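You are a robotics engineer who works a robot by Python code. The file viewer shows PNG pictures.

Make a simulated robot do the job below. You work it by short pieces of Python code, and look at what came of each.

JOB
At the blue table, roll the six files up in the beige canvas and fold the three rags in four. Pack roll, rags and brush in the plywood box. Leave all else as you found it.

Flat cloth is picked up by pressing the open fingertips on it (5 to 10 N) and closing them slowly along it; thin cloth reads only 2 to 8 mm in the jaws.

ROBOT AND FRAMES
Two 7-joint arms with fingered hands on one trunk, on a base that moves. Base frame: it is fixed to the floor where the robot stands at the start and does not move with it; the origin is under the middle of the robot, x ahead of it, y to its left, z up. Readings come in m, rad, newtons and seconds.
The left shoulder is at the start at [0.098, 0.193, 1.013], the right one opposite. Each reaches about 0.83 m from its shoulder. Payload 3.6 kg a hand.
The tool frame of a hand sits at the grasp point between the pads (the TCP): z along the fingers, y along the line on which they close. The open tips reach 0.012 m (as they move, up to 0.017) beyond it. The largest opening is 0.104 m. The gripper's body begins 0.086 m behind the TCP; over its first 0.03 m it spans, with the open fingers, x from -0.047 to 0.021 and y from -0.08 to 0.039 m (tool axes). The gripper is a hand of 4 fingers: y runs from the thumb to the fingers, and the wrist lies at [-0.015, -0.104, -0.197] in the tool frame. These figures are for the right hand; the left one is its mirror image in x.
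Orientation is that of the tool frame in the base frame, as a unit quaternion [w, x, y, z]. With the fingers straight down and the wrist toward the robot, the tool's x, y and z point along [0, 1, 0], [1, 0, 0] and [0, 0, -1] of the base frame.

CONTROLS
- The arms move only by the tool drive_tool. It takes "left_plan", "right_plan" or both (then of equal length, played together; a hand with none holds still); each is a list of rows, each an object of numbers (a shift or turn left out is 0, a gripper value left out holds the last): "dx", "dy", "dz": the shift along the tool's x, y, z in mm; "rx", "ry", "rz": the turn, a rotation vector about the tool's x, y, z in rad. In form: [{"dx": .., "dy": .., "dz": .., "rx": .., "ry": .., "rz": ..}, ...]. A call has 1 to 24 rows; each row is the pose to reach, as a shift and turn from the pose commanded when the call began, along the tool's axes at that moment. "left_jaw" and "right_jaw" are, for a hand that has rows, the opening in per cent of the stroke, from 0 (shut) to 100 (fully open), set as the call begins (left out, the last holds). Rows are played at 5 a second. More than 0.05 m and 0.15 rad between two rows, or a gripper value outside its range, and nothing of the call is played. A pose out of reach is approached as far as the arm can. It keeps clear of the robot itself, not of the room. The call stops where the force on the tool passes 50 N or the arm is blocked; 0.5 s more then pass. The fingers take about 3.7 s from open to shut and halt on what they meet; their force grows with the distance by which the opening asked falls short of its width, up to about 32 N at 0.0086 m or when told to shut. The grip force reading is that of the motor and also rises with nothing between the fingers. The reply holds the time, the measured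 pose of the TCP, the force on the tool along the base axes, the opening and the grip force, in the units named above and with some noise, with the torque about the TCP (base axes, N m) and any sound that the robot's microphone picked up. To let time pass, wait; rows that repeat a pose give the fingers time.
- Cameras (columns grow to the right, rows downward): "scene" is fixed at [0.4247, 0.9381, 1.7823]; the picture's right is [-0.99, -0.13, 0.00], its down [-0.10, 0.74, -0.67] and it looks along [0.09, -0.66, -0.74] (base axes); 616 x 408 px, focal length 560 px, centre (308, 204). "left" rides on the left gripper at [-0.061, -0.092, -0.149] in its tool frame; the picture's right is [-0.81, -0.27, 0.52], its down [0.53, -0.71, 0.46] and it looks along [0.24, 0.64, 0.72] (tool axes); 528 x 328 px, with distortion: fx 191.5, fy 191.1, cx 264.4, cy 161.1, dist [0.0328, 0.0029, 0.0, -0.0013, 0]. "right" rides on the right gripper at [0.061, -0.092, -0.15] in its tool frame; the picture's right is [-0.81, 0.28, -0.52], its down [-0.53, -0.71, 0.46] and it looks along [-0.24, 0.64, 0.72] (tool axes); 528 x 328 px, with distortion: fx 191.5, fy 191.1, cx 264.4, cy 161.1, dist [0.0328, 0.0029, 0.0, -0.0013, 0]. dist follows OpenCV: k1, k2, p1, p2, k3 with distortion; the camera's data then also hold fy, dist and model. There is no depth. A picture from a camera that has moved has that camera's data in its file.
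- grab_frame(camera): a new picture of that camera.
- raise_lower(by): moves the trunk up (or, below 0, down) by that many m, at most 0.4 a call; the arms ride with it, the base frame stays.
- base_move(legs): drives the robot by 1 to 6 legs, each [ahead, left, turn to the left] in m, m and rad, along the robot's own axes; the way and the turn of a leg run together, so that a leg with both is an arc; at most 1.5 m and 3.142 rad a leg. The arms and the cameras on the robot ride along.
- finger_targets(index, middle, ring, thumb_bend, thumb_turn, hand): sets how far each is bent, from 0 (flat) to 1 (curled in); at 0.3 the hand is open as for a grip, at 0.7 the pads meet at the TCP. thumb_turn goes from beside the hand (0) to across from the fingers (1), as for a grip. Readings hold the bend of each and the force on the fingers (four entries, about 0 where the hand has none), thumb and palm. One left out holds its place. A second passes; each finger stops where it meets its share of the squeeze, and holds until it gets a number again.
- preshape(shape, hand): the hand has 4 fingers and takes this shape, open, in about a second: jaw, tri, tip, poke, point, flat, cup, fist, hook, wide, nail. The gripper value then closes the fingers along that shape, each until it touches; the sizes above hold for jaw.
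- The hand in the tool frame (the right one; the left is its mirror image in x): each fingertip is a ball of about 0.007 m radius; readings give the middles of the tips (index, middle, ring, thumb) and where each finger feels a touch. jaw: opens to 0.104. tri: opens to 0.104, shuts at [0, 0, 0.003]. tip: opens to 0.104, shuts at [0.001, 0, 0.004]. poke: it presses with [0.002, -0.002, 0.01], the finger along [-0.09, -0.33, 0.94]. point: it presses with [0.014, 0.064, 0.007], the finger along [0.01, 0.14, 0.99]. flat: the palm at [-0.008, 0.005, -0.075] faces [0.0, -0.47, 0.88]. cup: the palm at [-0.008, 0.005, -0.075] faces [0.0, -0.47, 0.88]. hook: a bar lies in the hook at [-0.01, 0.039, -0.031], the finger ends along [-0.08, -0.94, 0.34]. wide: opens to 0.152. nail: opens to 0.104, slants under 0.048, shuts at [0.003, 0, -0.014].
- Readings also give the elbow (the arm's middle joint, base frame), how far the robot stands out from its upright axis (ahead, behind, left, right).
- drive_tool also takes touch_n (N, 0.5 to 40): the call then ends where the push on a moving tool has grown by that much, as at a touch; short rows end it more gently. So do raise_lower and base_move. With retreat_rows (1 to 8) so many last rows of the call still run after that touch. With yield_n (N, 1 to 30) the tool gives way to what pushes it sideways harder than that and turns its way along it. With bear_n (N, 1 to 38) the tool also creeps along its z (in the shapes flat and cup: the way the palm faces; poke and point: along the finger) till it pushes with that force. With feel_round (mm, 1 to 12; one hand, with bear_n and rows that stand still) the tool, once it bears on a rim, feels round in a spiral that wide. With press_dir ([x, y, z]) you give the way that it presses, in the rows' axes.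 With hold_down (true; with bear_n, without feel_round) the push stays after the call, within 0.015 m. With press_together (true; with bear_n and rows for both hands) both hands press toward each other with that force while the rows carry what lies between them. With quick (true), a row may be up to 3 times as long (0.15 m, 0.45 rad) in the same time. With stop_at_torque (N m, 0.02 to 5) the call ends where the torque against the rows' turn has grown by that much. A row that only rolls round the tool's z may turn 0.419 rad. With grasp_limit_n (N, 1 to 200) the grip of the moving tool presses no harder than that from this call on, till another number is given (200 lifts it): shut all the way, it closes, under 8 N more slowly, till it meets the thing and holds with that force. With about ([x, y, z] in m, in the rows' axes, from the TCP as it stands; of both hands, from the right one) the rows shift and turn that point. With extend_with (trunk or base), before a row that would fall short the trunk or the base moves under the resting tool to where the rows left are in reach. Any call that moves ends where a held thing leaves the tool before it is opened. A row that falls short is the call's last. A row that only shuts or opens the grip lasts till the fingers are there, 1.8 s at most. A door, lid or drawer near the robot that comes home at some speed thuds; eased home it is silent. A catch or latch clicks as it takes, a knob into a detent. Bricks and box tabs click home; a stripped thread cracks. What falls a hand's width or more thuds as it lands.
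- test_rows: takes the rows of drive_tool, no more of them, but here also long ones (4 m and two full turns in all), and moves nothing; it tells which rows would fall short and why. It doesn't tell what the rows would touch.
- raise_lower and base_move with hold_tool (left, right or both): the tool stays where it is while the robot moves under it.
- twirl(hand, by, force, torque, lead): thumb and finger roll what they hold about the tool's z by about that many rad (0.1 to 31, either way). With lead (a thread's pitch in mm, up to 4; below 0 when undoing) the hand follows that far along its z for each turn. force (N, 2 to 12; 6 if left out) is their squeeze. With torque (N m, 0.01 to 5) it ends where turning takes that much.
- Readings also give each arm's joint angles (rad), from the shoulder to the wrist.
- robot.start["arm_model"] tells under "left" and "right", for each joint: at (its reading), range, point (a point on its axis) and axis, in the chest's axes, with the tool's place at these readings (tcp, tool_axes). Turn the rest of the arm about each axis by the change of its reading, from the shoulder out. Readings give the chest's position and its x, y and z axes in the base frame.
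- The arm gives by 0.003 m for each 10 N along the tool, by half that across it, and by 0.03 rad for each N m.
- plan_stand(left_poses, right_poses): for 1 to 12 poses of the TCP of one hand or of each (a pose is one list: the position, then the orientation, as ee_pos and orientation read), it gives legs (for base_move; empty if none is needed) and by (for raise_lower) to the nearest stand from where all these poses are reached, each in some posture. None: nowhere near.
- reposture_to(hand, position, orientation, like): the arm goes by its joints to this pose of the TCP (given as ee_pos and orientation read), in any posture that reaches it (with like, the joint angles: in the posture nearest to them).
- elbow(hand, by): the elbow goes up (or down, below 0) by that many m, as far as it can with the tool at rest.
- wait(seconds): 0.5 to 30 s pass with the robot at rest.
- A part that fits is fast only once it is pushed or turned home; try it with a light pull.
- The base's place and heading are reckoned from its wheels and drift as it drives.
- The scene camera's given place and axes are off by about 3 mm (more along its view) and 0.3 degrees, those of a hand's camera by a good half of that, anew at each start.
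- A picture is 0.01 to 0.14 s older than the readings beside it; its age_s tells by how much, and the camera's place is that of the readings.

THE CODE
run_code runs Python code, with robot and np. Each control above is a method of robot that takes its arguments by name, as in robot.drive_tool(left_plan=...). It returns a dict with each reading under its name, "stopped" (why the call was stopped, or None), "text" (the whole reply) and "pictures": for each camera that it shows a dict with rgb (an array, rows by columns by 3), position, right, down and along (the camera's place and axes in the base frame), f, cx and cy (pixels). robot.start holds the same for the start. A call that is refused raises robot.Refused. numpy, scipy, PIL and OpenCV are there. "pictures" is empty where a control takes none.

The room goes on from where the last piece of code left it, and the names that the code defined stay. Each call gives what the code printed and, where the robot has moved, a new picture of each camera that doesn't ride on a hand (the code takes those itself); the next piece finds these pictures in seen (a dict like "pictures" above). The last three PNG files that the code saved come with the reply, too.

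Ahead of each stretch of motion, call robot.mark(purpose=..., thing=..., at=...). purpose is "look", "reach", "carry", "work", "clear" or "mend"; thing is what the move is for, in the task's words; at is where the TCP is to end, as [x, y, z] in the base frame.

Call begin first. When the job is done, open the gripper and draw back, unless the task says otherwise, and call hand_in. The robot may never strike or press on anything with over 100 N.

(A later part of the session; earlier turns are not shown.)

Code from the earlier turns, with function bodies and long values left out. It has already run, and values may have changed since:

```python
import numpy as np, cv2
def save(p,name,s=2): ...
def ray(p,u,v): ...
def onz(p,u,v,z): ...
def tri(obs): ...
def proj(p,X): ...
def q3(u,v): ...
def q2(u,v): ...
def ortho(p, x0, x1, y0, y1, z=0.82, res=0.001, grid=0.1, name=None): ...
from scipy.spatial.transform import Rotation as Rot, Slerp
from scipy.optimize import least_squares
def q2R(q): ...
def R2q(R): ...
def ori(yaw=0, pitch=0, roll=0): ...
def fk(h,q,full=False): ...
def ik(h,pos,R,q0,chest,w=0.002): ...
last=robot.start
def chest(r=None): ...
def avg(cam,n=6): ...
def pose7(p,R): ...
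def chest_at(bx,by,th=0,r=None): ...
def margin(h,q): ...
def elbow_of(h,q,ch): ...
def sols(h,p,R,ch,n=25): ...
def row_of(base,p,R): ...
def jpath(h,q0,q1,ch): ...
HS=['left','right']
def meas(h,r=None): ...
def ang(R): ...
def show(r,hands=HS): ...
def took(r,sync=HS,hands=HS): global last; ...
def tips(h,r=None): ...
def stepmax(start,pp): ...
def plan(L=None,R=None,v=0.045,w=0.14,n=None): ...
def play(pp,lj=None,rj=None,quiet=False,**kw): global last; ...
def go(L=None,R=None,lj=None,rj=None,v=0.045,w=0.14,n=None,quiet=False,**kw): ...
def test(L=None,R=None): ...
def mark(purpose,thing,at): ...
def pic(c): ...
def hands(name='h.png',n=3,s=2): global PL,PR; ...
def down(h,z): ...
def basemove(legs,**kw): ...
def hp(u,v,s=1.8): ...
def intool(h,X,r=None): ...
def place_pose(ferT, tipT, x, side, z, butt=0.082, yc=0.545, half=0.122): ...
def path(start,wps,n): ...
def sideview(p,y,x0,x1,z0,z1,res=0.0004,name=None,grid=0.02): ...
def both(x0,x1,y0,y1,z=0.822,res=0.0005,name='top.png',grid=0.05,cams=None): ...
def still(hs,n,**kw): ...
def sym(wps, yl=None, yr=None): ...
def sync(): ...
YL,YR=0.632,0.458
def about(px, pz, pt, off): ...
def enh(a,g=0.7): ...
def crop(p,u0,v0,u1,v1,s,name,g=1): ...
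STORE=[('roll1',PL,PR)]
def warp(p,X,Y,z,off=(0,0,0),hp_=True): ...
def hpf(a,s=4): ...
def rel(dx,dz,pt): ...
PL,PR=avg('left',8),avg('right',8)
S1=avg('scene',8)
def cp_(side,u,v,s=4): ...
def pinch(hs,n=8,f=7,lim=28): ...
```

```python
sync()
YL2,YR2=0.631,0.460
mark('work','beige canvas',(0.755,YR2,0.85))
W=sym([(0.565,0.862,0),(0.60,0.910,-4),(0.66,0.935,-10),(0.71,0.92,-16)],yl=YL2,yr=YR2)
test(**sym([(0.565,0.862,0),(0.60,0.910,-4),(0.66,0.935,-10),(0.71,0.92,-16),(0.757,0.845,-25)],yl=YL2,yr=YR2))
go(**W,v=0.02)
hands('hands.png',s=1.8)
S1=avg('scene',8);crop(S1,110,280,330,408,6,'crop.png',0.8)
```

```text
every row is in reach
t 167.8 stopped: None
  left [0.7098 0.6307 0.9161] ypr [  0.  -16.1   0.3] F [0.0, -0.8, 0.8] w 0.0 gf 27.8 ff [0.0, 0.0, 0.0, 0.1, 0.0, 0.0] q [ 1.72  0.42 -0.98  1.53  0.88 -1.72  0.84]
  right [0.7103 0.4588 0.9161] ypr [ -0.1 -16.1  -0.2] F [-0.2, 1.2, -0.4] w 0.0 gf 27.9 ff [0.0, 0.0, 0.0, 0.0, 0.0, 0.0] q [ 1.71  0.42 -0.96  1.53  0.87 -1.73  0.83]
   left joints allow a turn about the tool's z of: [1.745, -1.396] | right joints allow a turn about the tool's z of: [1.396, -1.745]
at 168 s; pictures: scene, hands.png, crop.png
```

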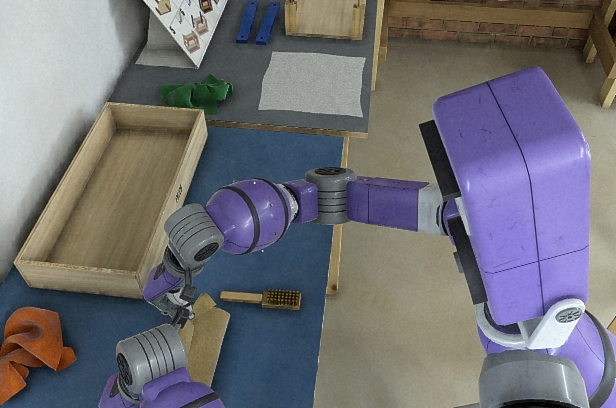

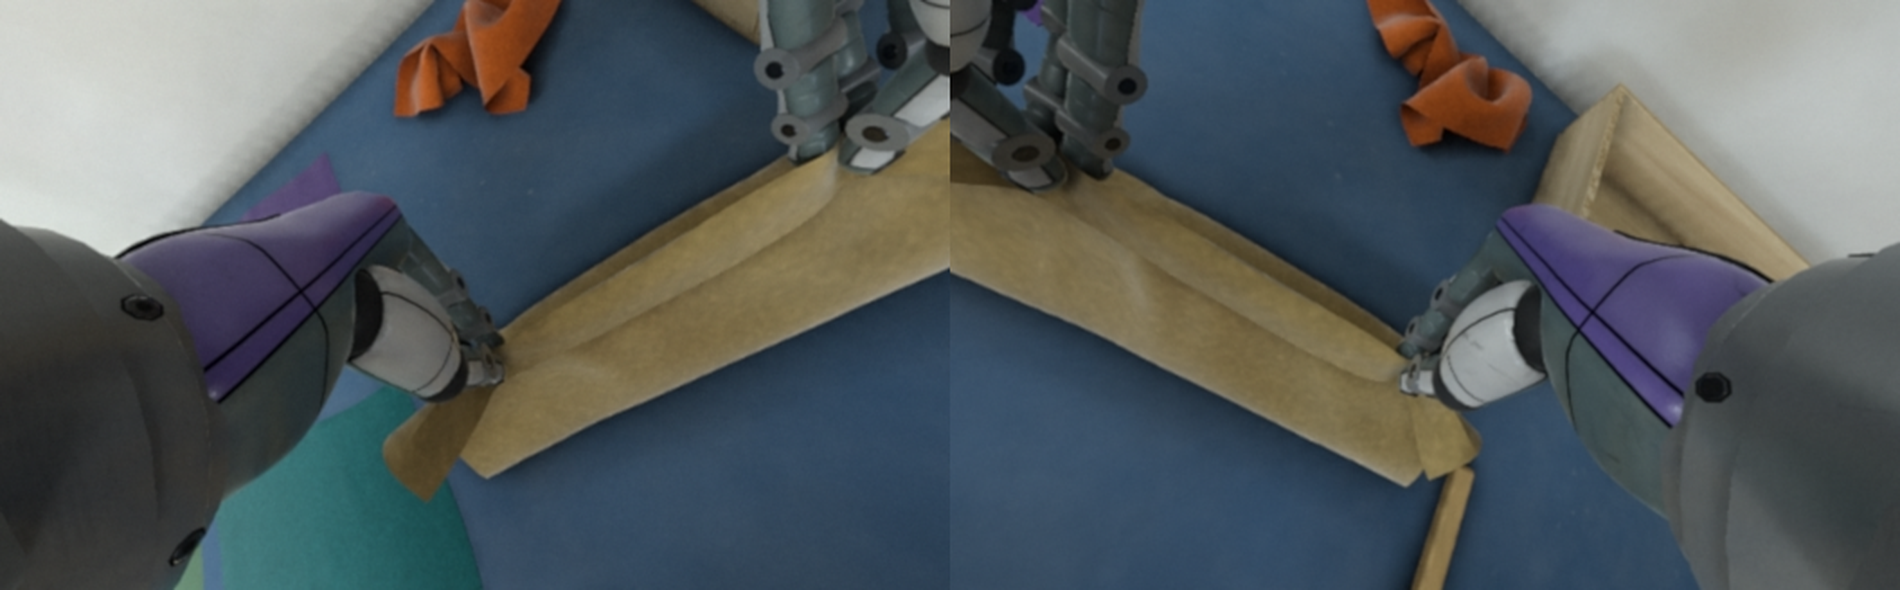

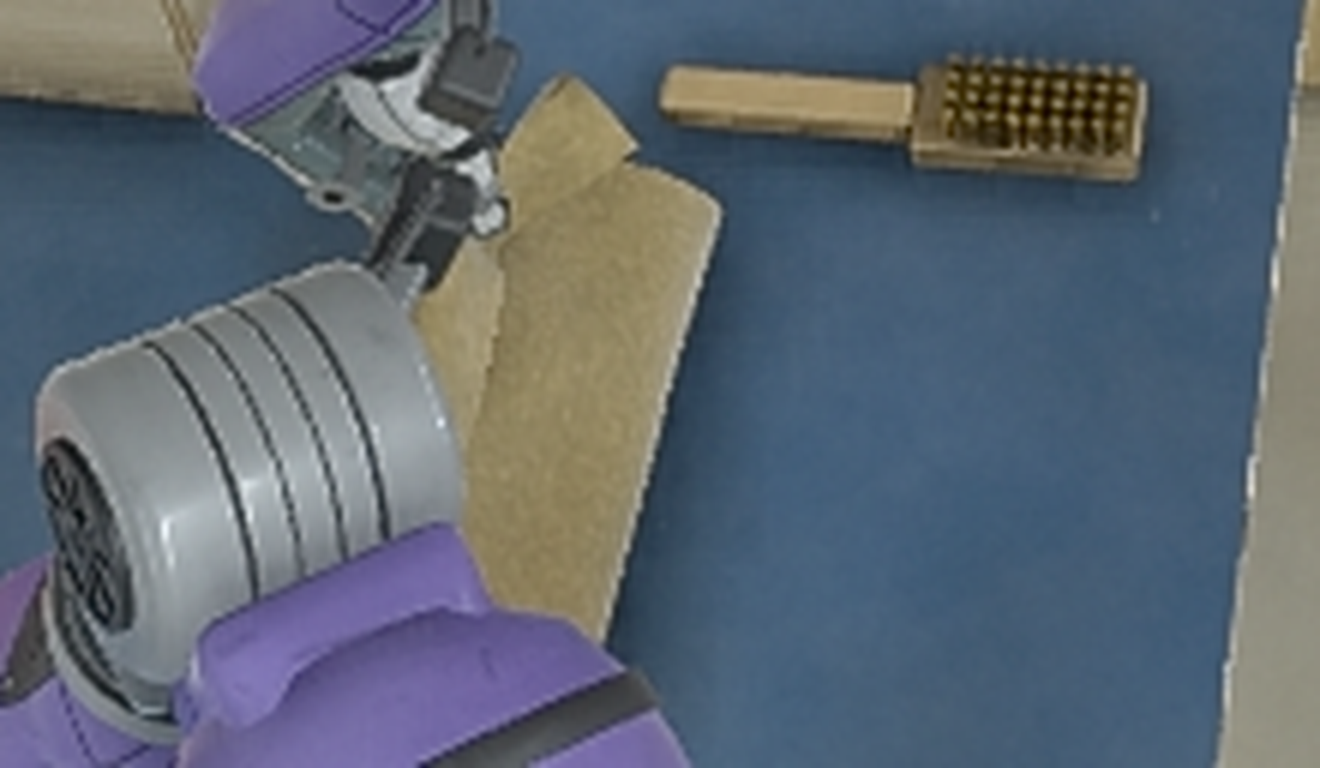

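```python
sync()
go(**sym([(0.74,0.895,-20),(0.758,0.865,-23),(0.762,0.845,-24)],yl=YL2,yr=YR2),v=0.012)
hands('hands.png',s=1.8)
S1=avg('scene',8);crop(S1,90,260,310,408,6,'crop.png',0.8)
print([onz(*hp(*uv),0.835)[:2] for uv in [(600,500),(900,400)]])
```

```text
t 170.4 stopped: None
  left [0.7616 0.6312 0.8453] ypr [  0.1 -23.9  -0.2] F [-0.4, -0.7, 0.4] w 0.0 gf 28.2 ff [0.0, 0.0, 0.0, 0.1, 0.0, 0.1] q [ 1.74  0.23 -1.01  0.98  0.88 -1.54  0.59]
  right [0.7618 0.4606 0.8443] ypr [ -0.1 -24.3  -0.2] F [0.1, 0.6, -0.1] w 0.0 gf 27.9 ff [0.0, 0.1, 0.0, 0.0, 0.0, 0.0] q [ 1.74  0.22 -0.99  0.96  0.86 -1.55  0.57]
   left joints allow a turn about the tool's z of: [0.873, -0.873] | right joints allow a turn about the tool's z of: [0.873, -0.873]
[array([0.6786, 0.6146]), array([0.6729, 0.4972])]
at 170 s; pictures: scene, hands.png, crop.png
```

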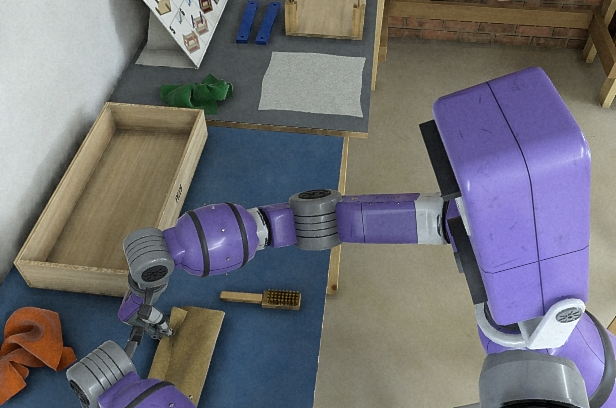

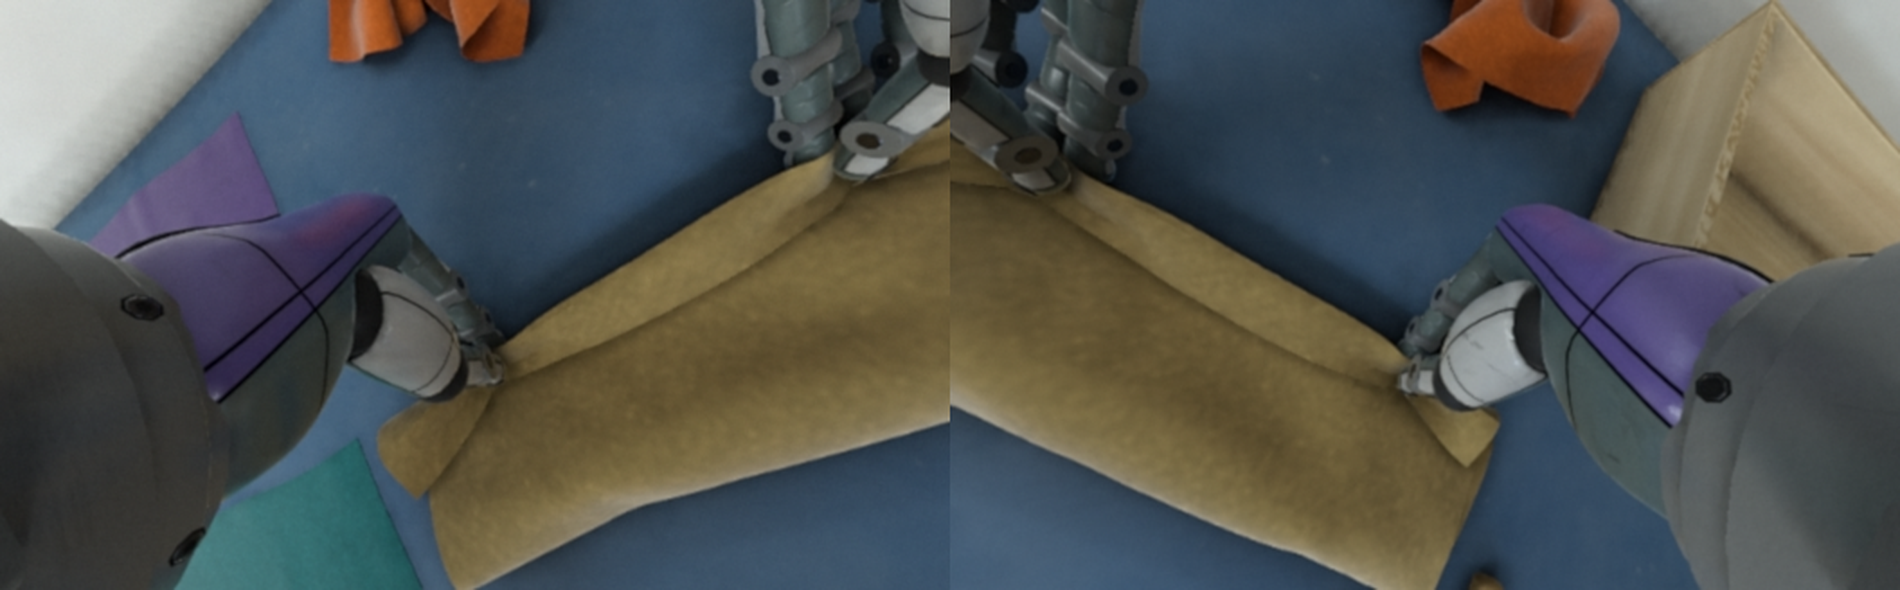

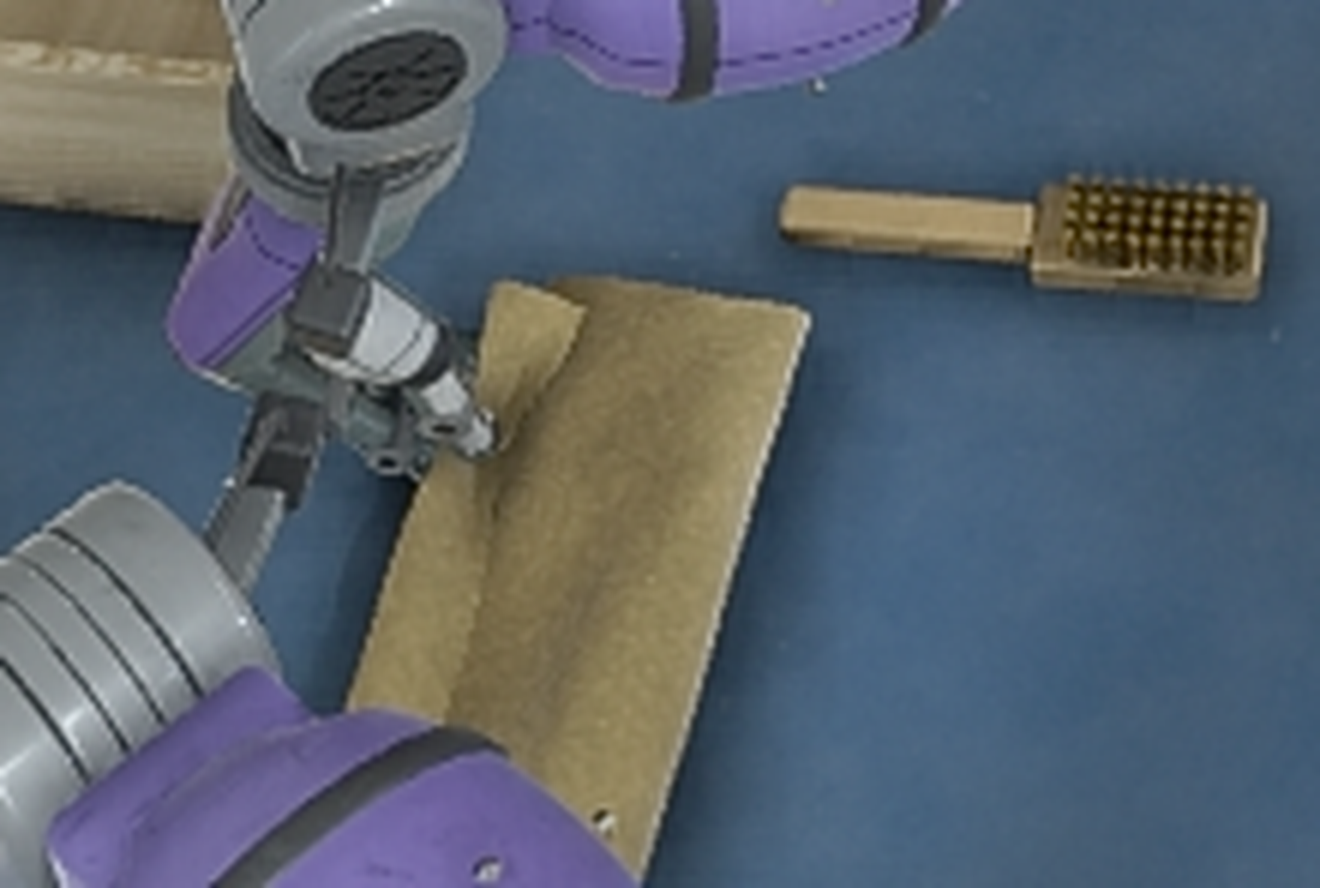

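```python
sync()
go(**sym([(0.769,0.8385,-20)],yl=YL2,yr=YR2),n=3,quiet=True)
mark('clear','beige canvas',(0.79,YR2,0.89))
go(**sym([(0.774,0.8395,-17)],yl=YL2,yr=YR2),lj=16,rj=16,n=4,quiet=True)
go(**sym([(0.795,0.843,-10),(0.805,0.865,-5),(0.77,0.90,0)],yl=YL2,yr=YR2),v=0.02)
hands('hands.png',s=1.8)
S1=avg('scene',8);crop(S1,90,260,310,408,6,'crop.png',0.8)
```

```text
t 174.8 stopped: None
  left [0.7703 0.6309 0.899 ] ypr [0.2 0.  0.2] F [0.2, -0.3, 0.7] w 0.017 gf 0.0 ff [0.0, 0.1, 0.0, 0.1, 0.0, 0.1] q [ 1.67  0.44 -1.03  1.51  0.64 -1.45  0.86]
  right [0.7697 0.4589 0.8998] ypr [0.2 0.2 0.4] F [-0.1, 0.3, -0.5] w 0.0189 gf 0.2 ff [0.1, 0.0, 0.1, 0.0, 0.1, 0.0] q [ 1.65  0.44 -1.    1.52  0.64 -1.45  0.84]
   left joints allow a turn about the tool's z of: [1.571, -1.222] | right joints allow a turn about the tool's z of: [1.222, -1.571]
at 175 s; pictures: scene, hands.png, crop.png
```

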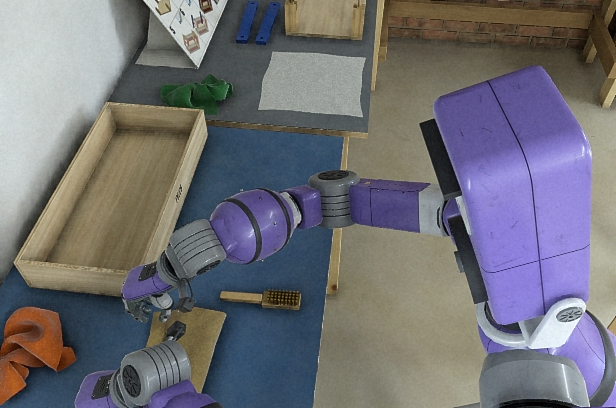

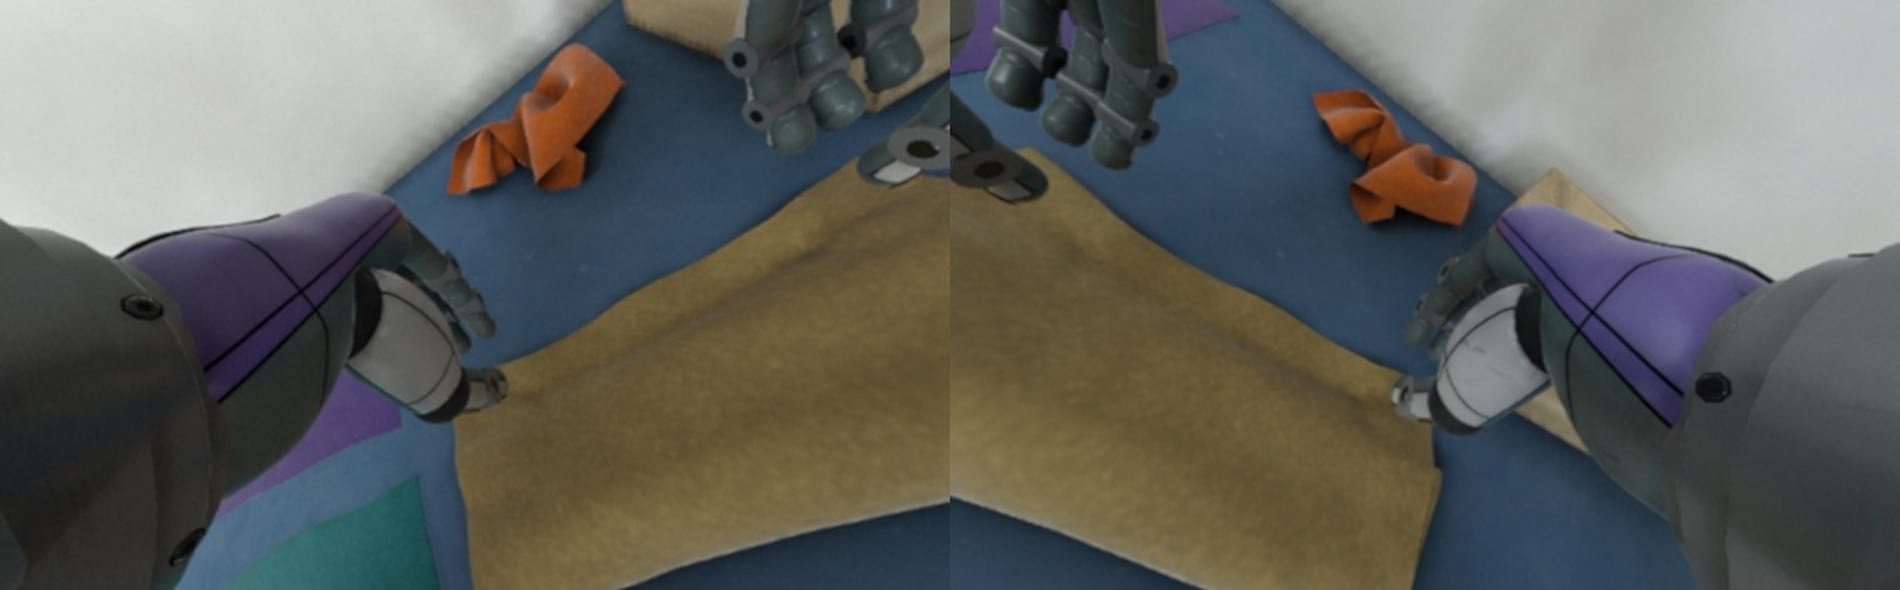

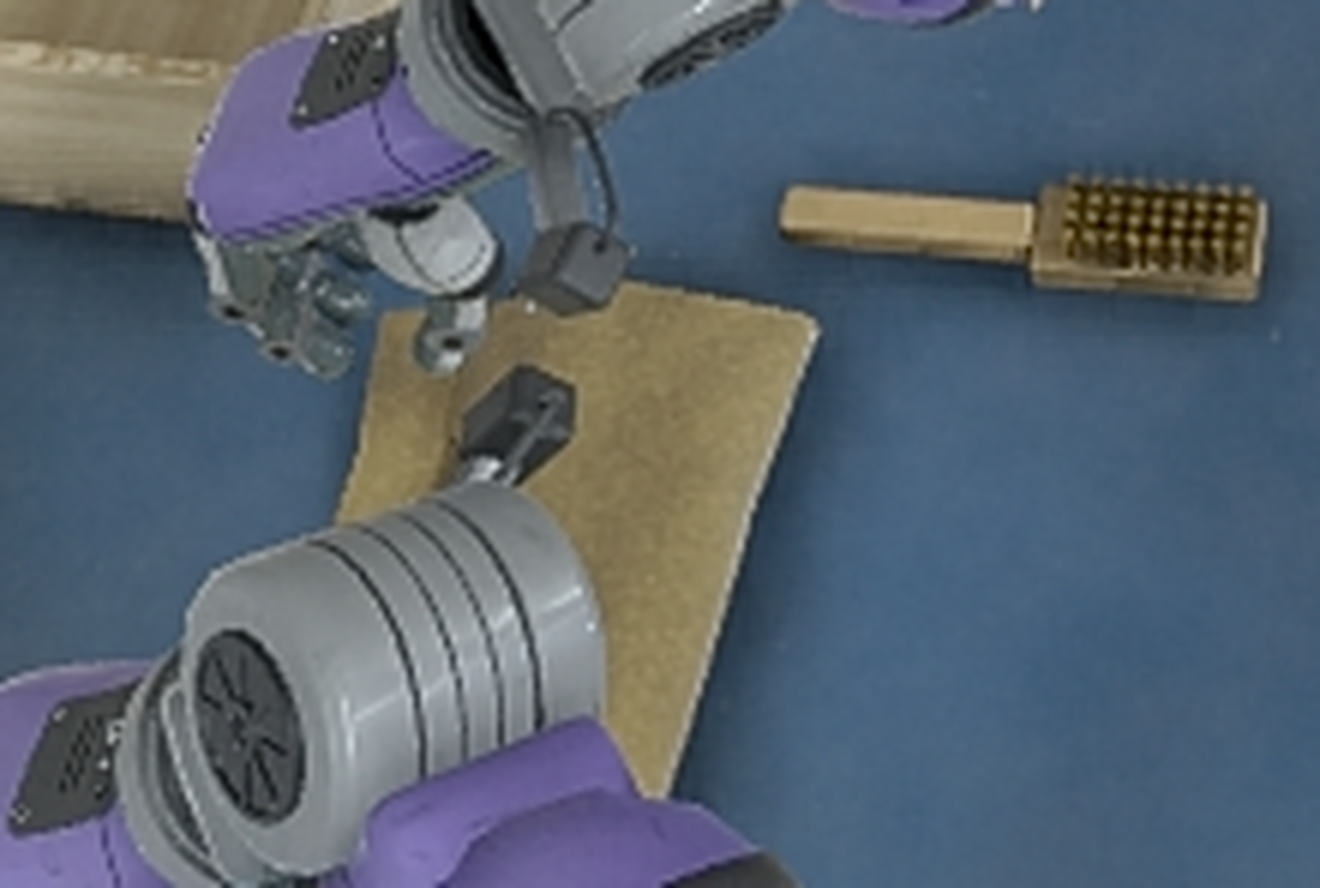

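```python
print('edge L',[onz(*hp(*uv),0.823)[:2] for uv in [(500,362),(640,290),(760,225),(850,162)]])
print('edge R',[onz(*hp(*uv),0.823)[:2] for uv in [(1035,150),(1130,225),(1250,293),(1395,370)]])
print('foot L',[onz(*hp(*uv),0.826)[:2] for uv in [(480,432),(620,355),(780,270),(920,195)]])
print('front',[onz(*hp(*uv),0.835)[:2] for uv in [(630,585),(780,542),(940,500),(960,498),(1200,588)]])
```

```text
edge L [array([0.8047, 0.6482]), array([0.7987, 0.5371]), array([0.7971, 0.4614]), array([0.8042, 0.4079])]
edge R [array([0.8058, 0.6923]), array([0.793 , 0.6327]), array([0.7917, 0.5574]), array([0.7945, 0.4449])]
foot L [array([0.7637, 0.6793]), array([0.7651, 0.5711]), array([0.766 , 0.4755]), array([0.7679, 0.4107])]
front [array([0.668 , 0.6233]), array([0.6661, 0.5596]), array([0.6649, 0.5078]), array([0.6642, 0.5823]), array([0.6594, 0.4936])]
at 175 s; pictures: none, as the robot has not moved
```

```python
sync()
mark('work','beige canvas',(0.835,YR2,0.833))
go(**sym([(0.781,0.86,0),(0.783,0.8342,0)],yl=YL2,yr=YR2),lj=4,rj=4,n=5,quiet=True,grasp_limit_n=28)
still(HS,2,bear_n=6,quiet=True)
go(**rel(0.05,0,0),n=8,bear_n=6)
hands('hands.png',s=1.8)
S1=avg('scene',8);ortho(S1,0.55,0.95,0.3,0.65,z=0.835,res=0.0005,grid=0.025,name='top.png')
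```

```text
t 179.6 stopped: None
  left [0.8328 0.6302 0.8316] ypr [-0.2 -0.2 -0.1] F [-0.5, 0.9, 6.3] w 0.003 gf 1.5 ff [0.1, 0.0, 0.1, 0.1, 0.0, 0.0] q [ 1.67  0.27 -1.07  1.05  0.62 -1.16  0.71]
  right [0.8323 0.461  0.8322] ypr [ 0.4 -0.2  0.1] F [-2.5, 0.6, 6.4] w 0.0011 gf 1.2 ff [0.0, 0.1, 0.0, 0.0, 0.2, 0.0] q [ 1.65  0.27 -1.02  1.06  0.6  -1.17  0.68]
   left joints allow a turn about the tool's z of: [0.873, -0.873] | right joints allow a turn about the tool's z of: [0.873, -0.873]
at 180 s; pictures: scene, hands.png, top.png
```

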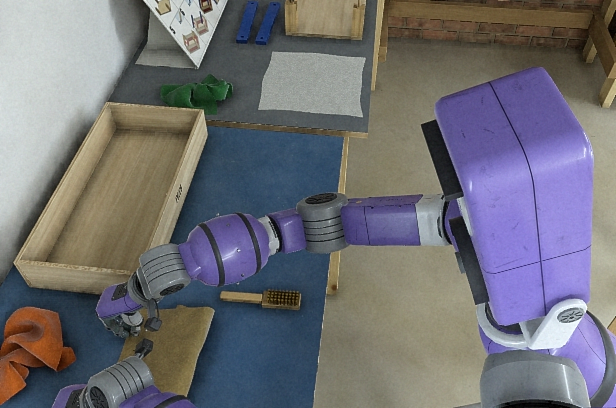

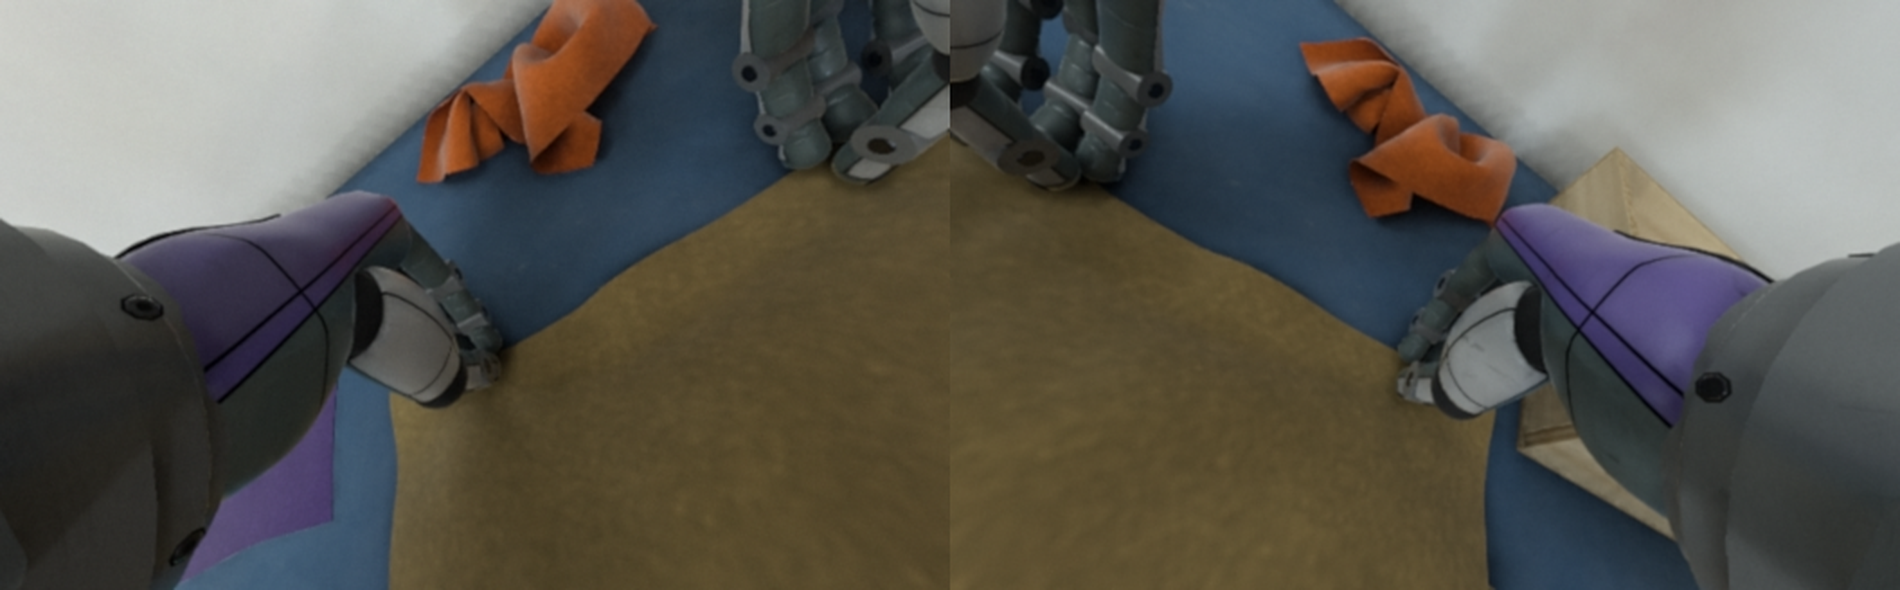

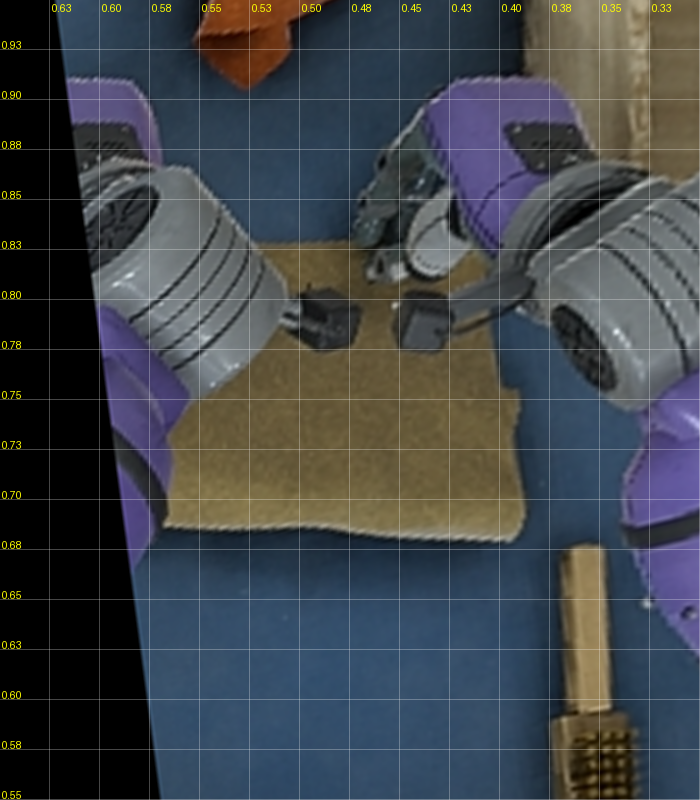

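```python
sync()
mark('clear','beige canvas',(0.72,0.44,0.95))
go(L=[((0.83,0.632,0.87),ori(0)),((0.70,0.655,0.95),ori(0))],R=[((0.83,0.461,0.87),ori(0)),((0.70,0.44,0.95),ori(0))],lj=28,rj=28,quiet=True)
PL,PR=avg('left',4),avg('right',4);STORE.append(('roll done',PL,PR))
both(0.6,0.95,0.33,0.76,z=0.835,name='top.png')
mark('reach','teal rag',(0.73,0.76,0.834))
basemove([[0.0,0.32,0.0]]);print(last['robot x, y, heading'])
hands('hands.png',s=1.8);STORE.append(('teal',PL,PR))
both(0.45,1.15,0.65,1.1,z=0.822,res=0.0006,name='top2.png')
```

```text
t 184.7 stopped: None
  left [0.7026 0.9787 0.9462] ypr [-0.2 -0.2 -0.2] F [0.2, 0.0, 0.9] w 0.0278 gf 0.0 ff [0.0, 0.1, 0.1, 0.0, 0.1, 0.1] q [ 1.66  0.6  -0.96  1.88  0.73 -1.65  0.96]
  right [0.7031 0.7633 0.9469] ypr [-0.3 -0.2 -0.4] F [0.0, 0.3, -0.4] w 0.0266 gf 0.0 ff [0.0, 0.0, 0.1, 0.0, 0.1, 0.0] q [ 1.63  0.56 -0.92  1.87  0.7  -1.69  0.93]
[0.126, 0.869, 0.003]
at 185 s; pictures: scene, top.png, hands.png, top2.png
```

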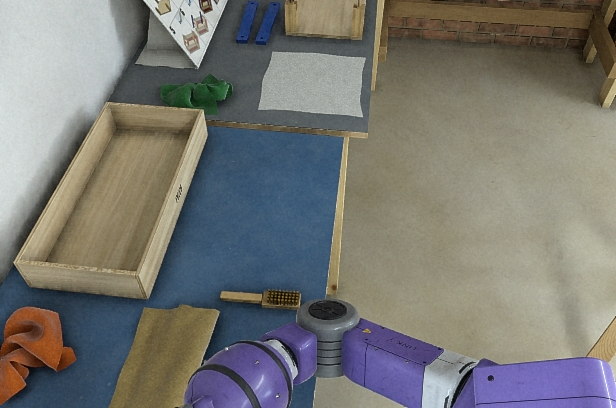

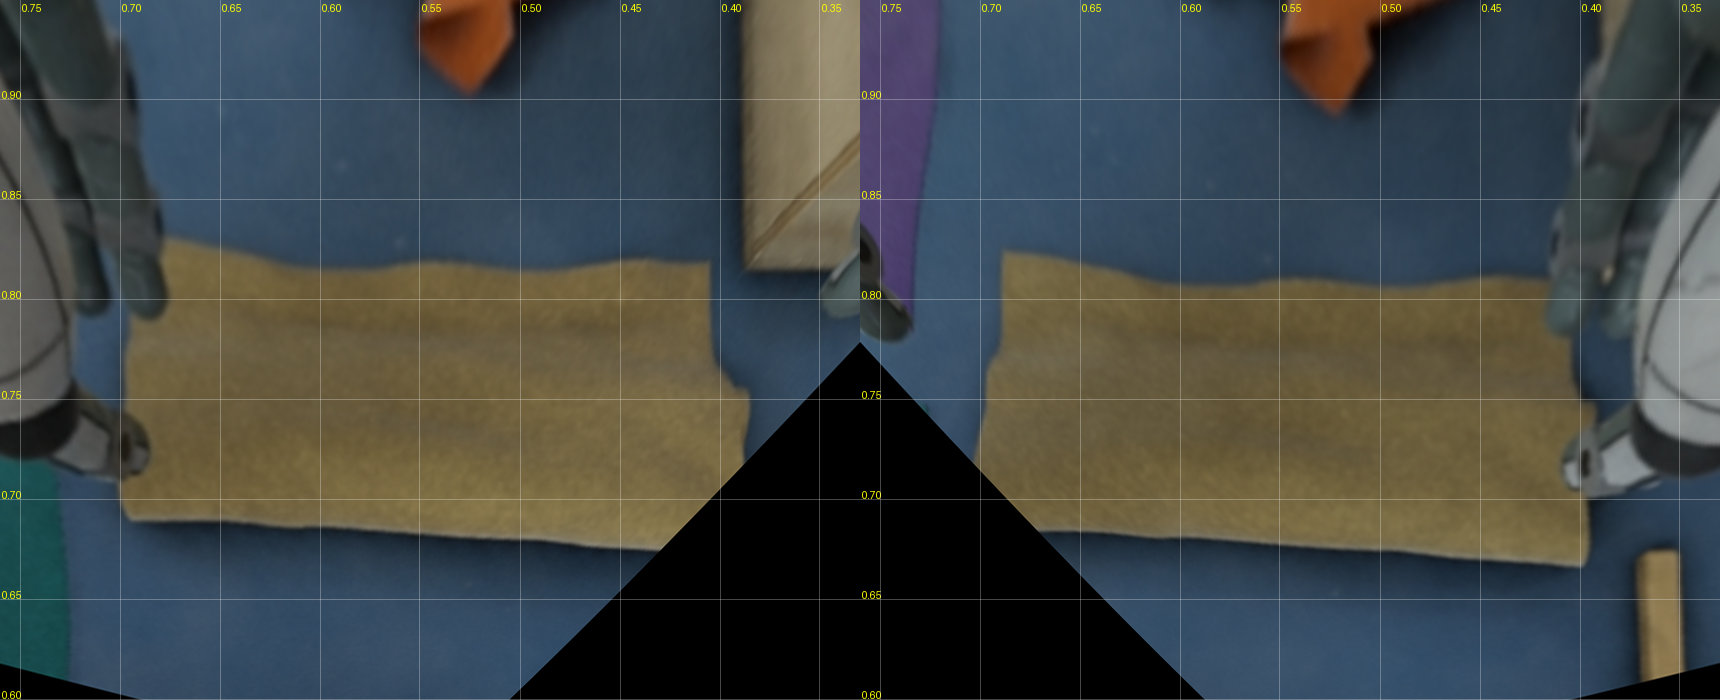

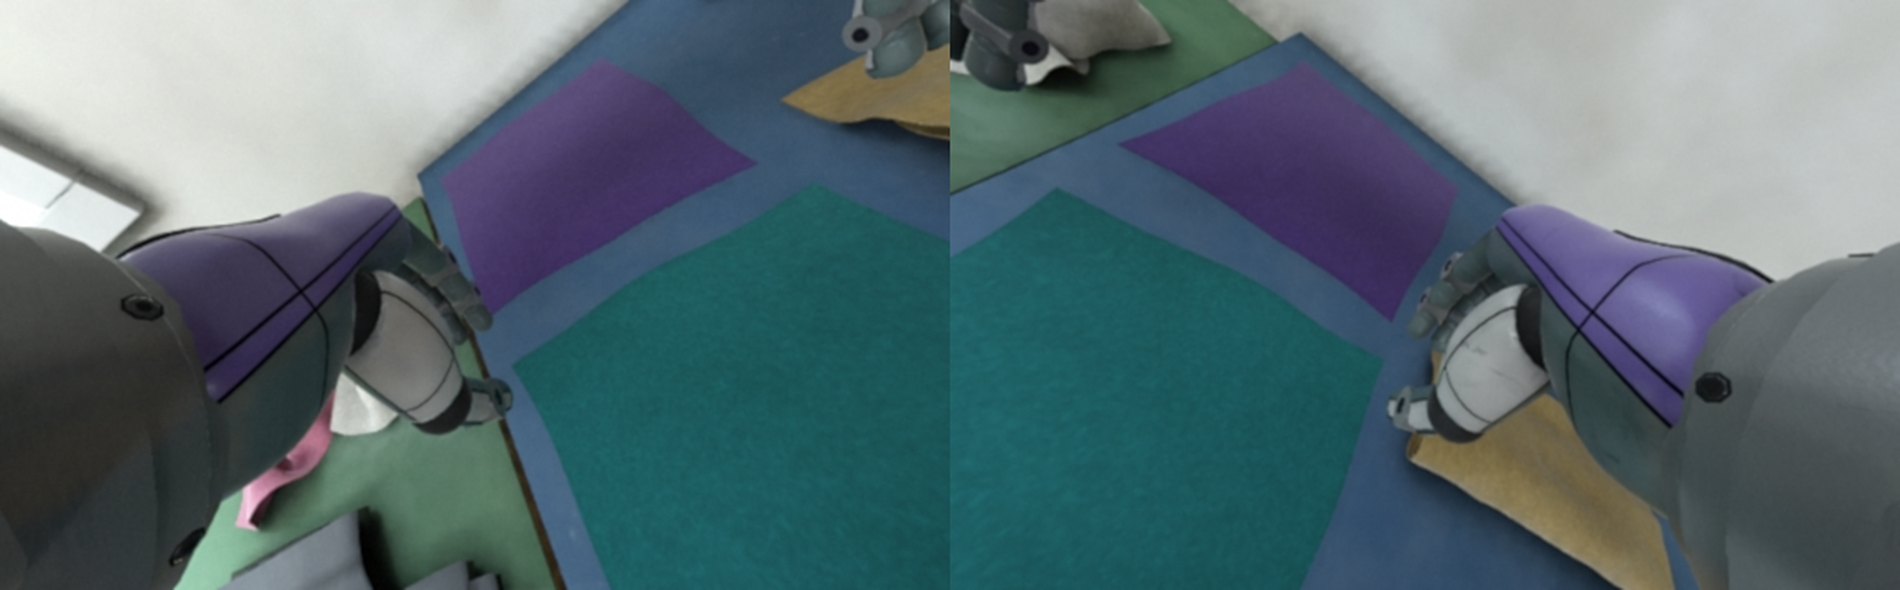

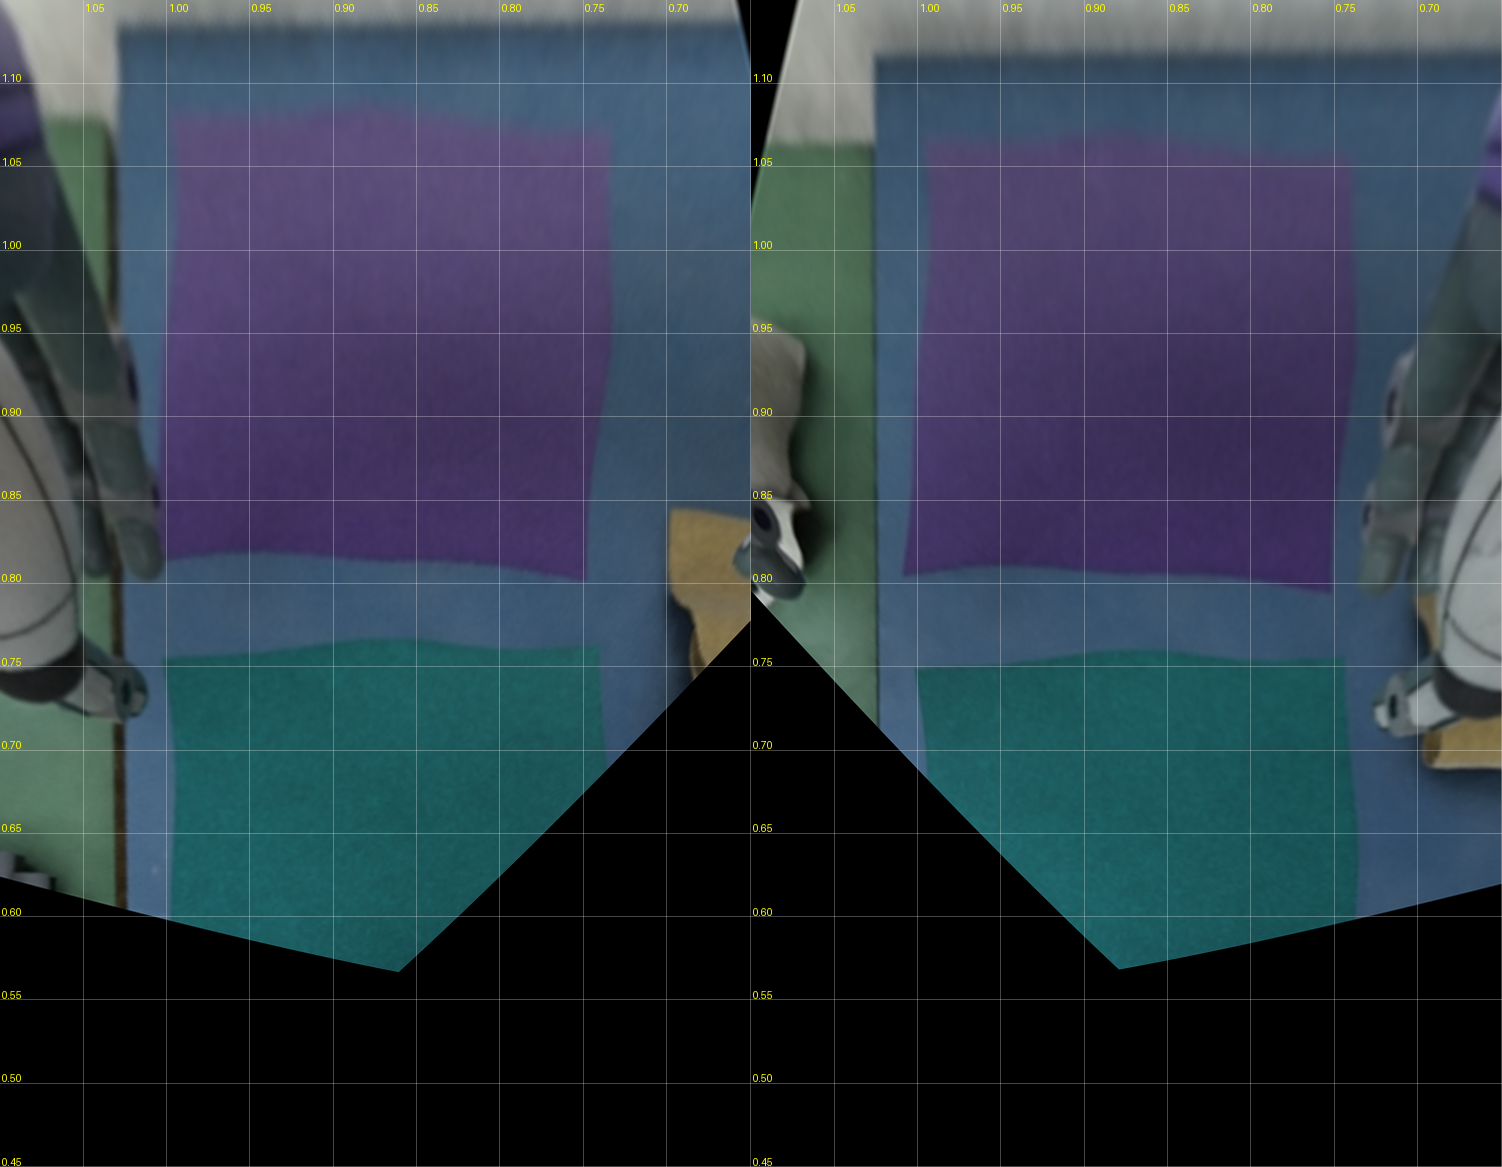

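```python
pairs=[((443,181),(1303,62)),((603,59),(1458,187)),((757,163),(1393,321)),((815,183),(1383,360)),((513,365),(1057,187)),((418,177),(1302,33))]
def corr(p,x):
    q=dict(p);A=np.c_[p['right'],p['down'],p['along']];B=A@Rot.from_rotvec(x[:3]).as_matrix()
    q['right'],q['down'],q['along']=B[:,0],B[:,1],B[:,2];q['position']=np.array(p['position'])+A@x[3:];return q
def res(x):
    a,b=corr(PL,x[:6]),corr(PR,x[6:12]);out=[]
    for i,(l,r) in enumerate(pairs):
        X=np.r_[x[12+2*i:14+2*i],0.8215]
        out+=list((proj(a,X)[0][0]-hp(*l)[1:])/0.5)+list((proj(b,X)[0][0]-hp(*r)[1:])/0.5)
    pr=np.r_[[0.004]*3,[0.002]*3];return np.r_[out,x[:6]/pr,x[6:12]/pr]
x0=np.r_[np.zeros(12),np.concatenate([onz(*hp(*l),0.8215)[:2] for l,r in pairs])]
s=least_squares(res,x0);print(s.x[:6],s.x[6:12]);print(s.x[12:].reshape(-1,2));print(s.fun.round(1))
CAL={'left':s.x[:6],'right':s.x[6:12],'scene':np.zeros(6)}
def avg(cam,n=6):
    ps=[robot.grab_frame(camera=cam)['pictures'][cam] for i in range(n)]
    p=dict(ps[-1]);p['rgb']=np.mean([q['rgb'].astype(float) for q in ps],0).round().astype(np.uint8);return corr(p,CAL[cam])
PL,PR=avg('left',8),avg('right',8)
both(0.55,1.15,0.65,1.1,z=0.8215,res=0.0006,name='top2.png')
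crop(PR,230,190,330,290,9,'cr.png',0.7)
```

```text
[-0.0012  0.0001  0.0025  0.0003  0.002   0.0003] [ 0.0018  0.0007 -0.      0.0016 -0.0009  0.0004]
[[1.0671 0.9939]
 [1.0599 0.7385]
 [0.7995 0.7506]
 [0.7584 0.7438]
 [0.7518 1.0021]
 [1.1219 1.0264]]
[-0.3  0.1  0.1  0.2 -1.2  0.3  0.8  1.5  0.2 -0.3 -0.4 -0.3  0.1  0.6  0.6 -0.4 -0.1  0.4  0.2 -0.1  1.3 -1.2 -1.  -0.7 -0.3  0.   0.6  0.2  1.
  0.1  0.5  0.2 -0.   0.8 -0.5  0.2]
at 185 s; pictures: top2.png, cr.png
```

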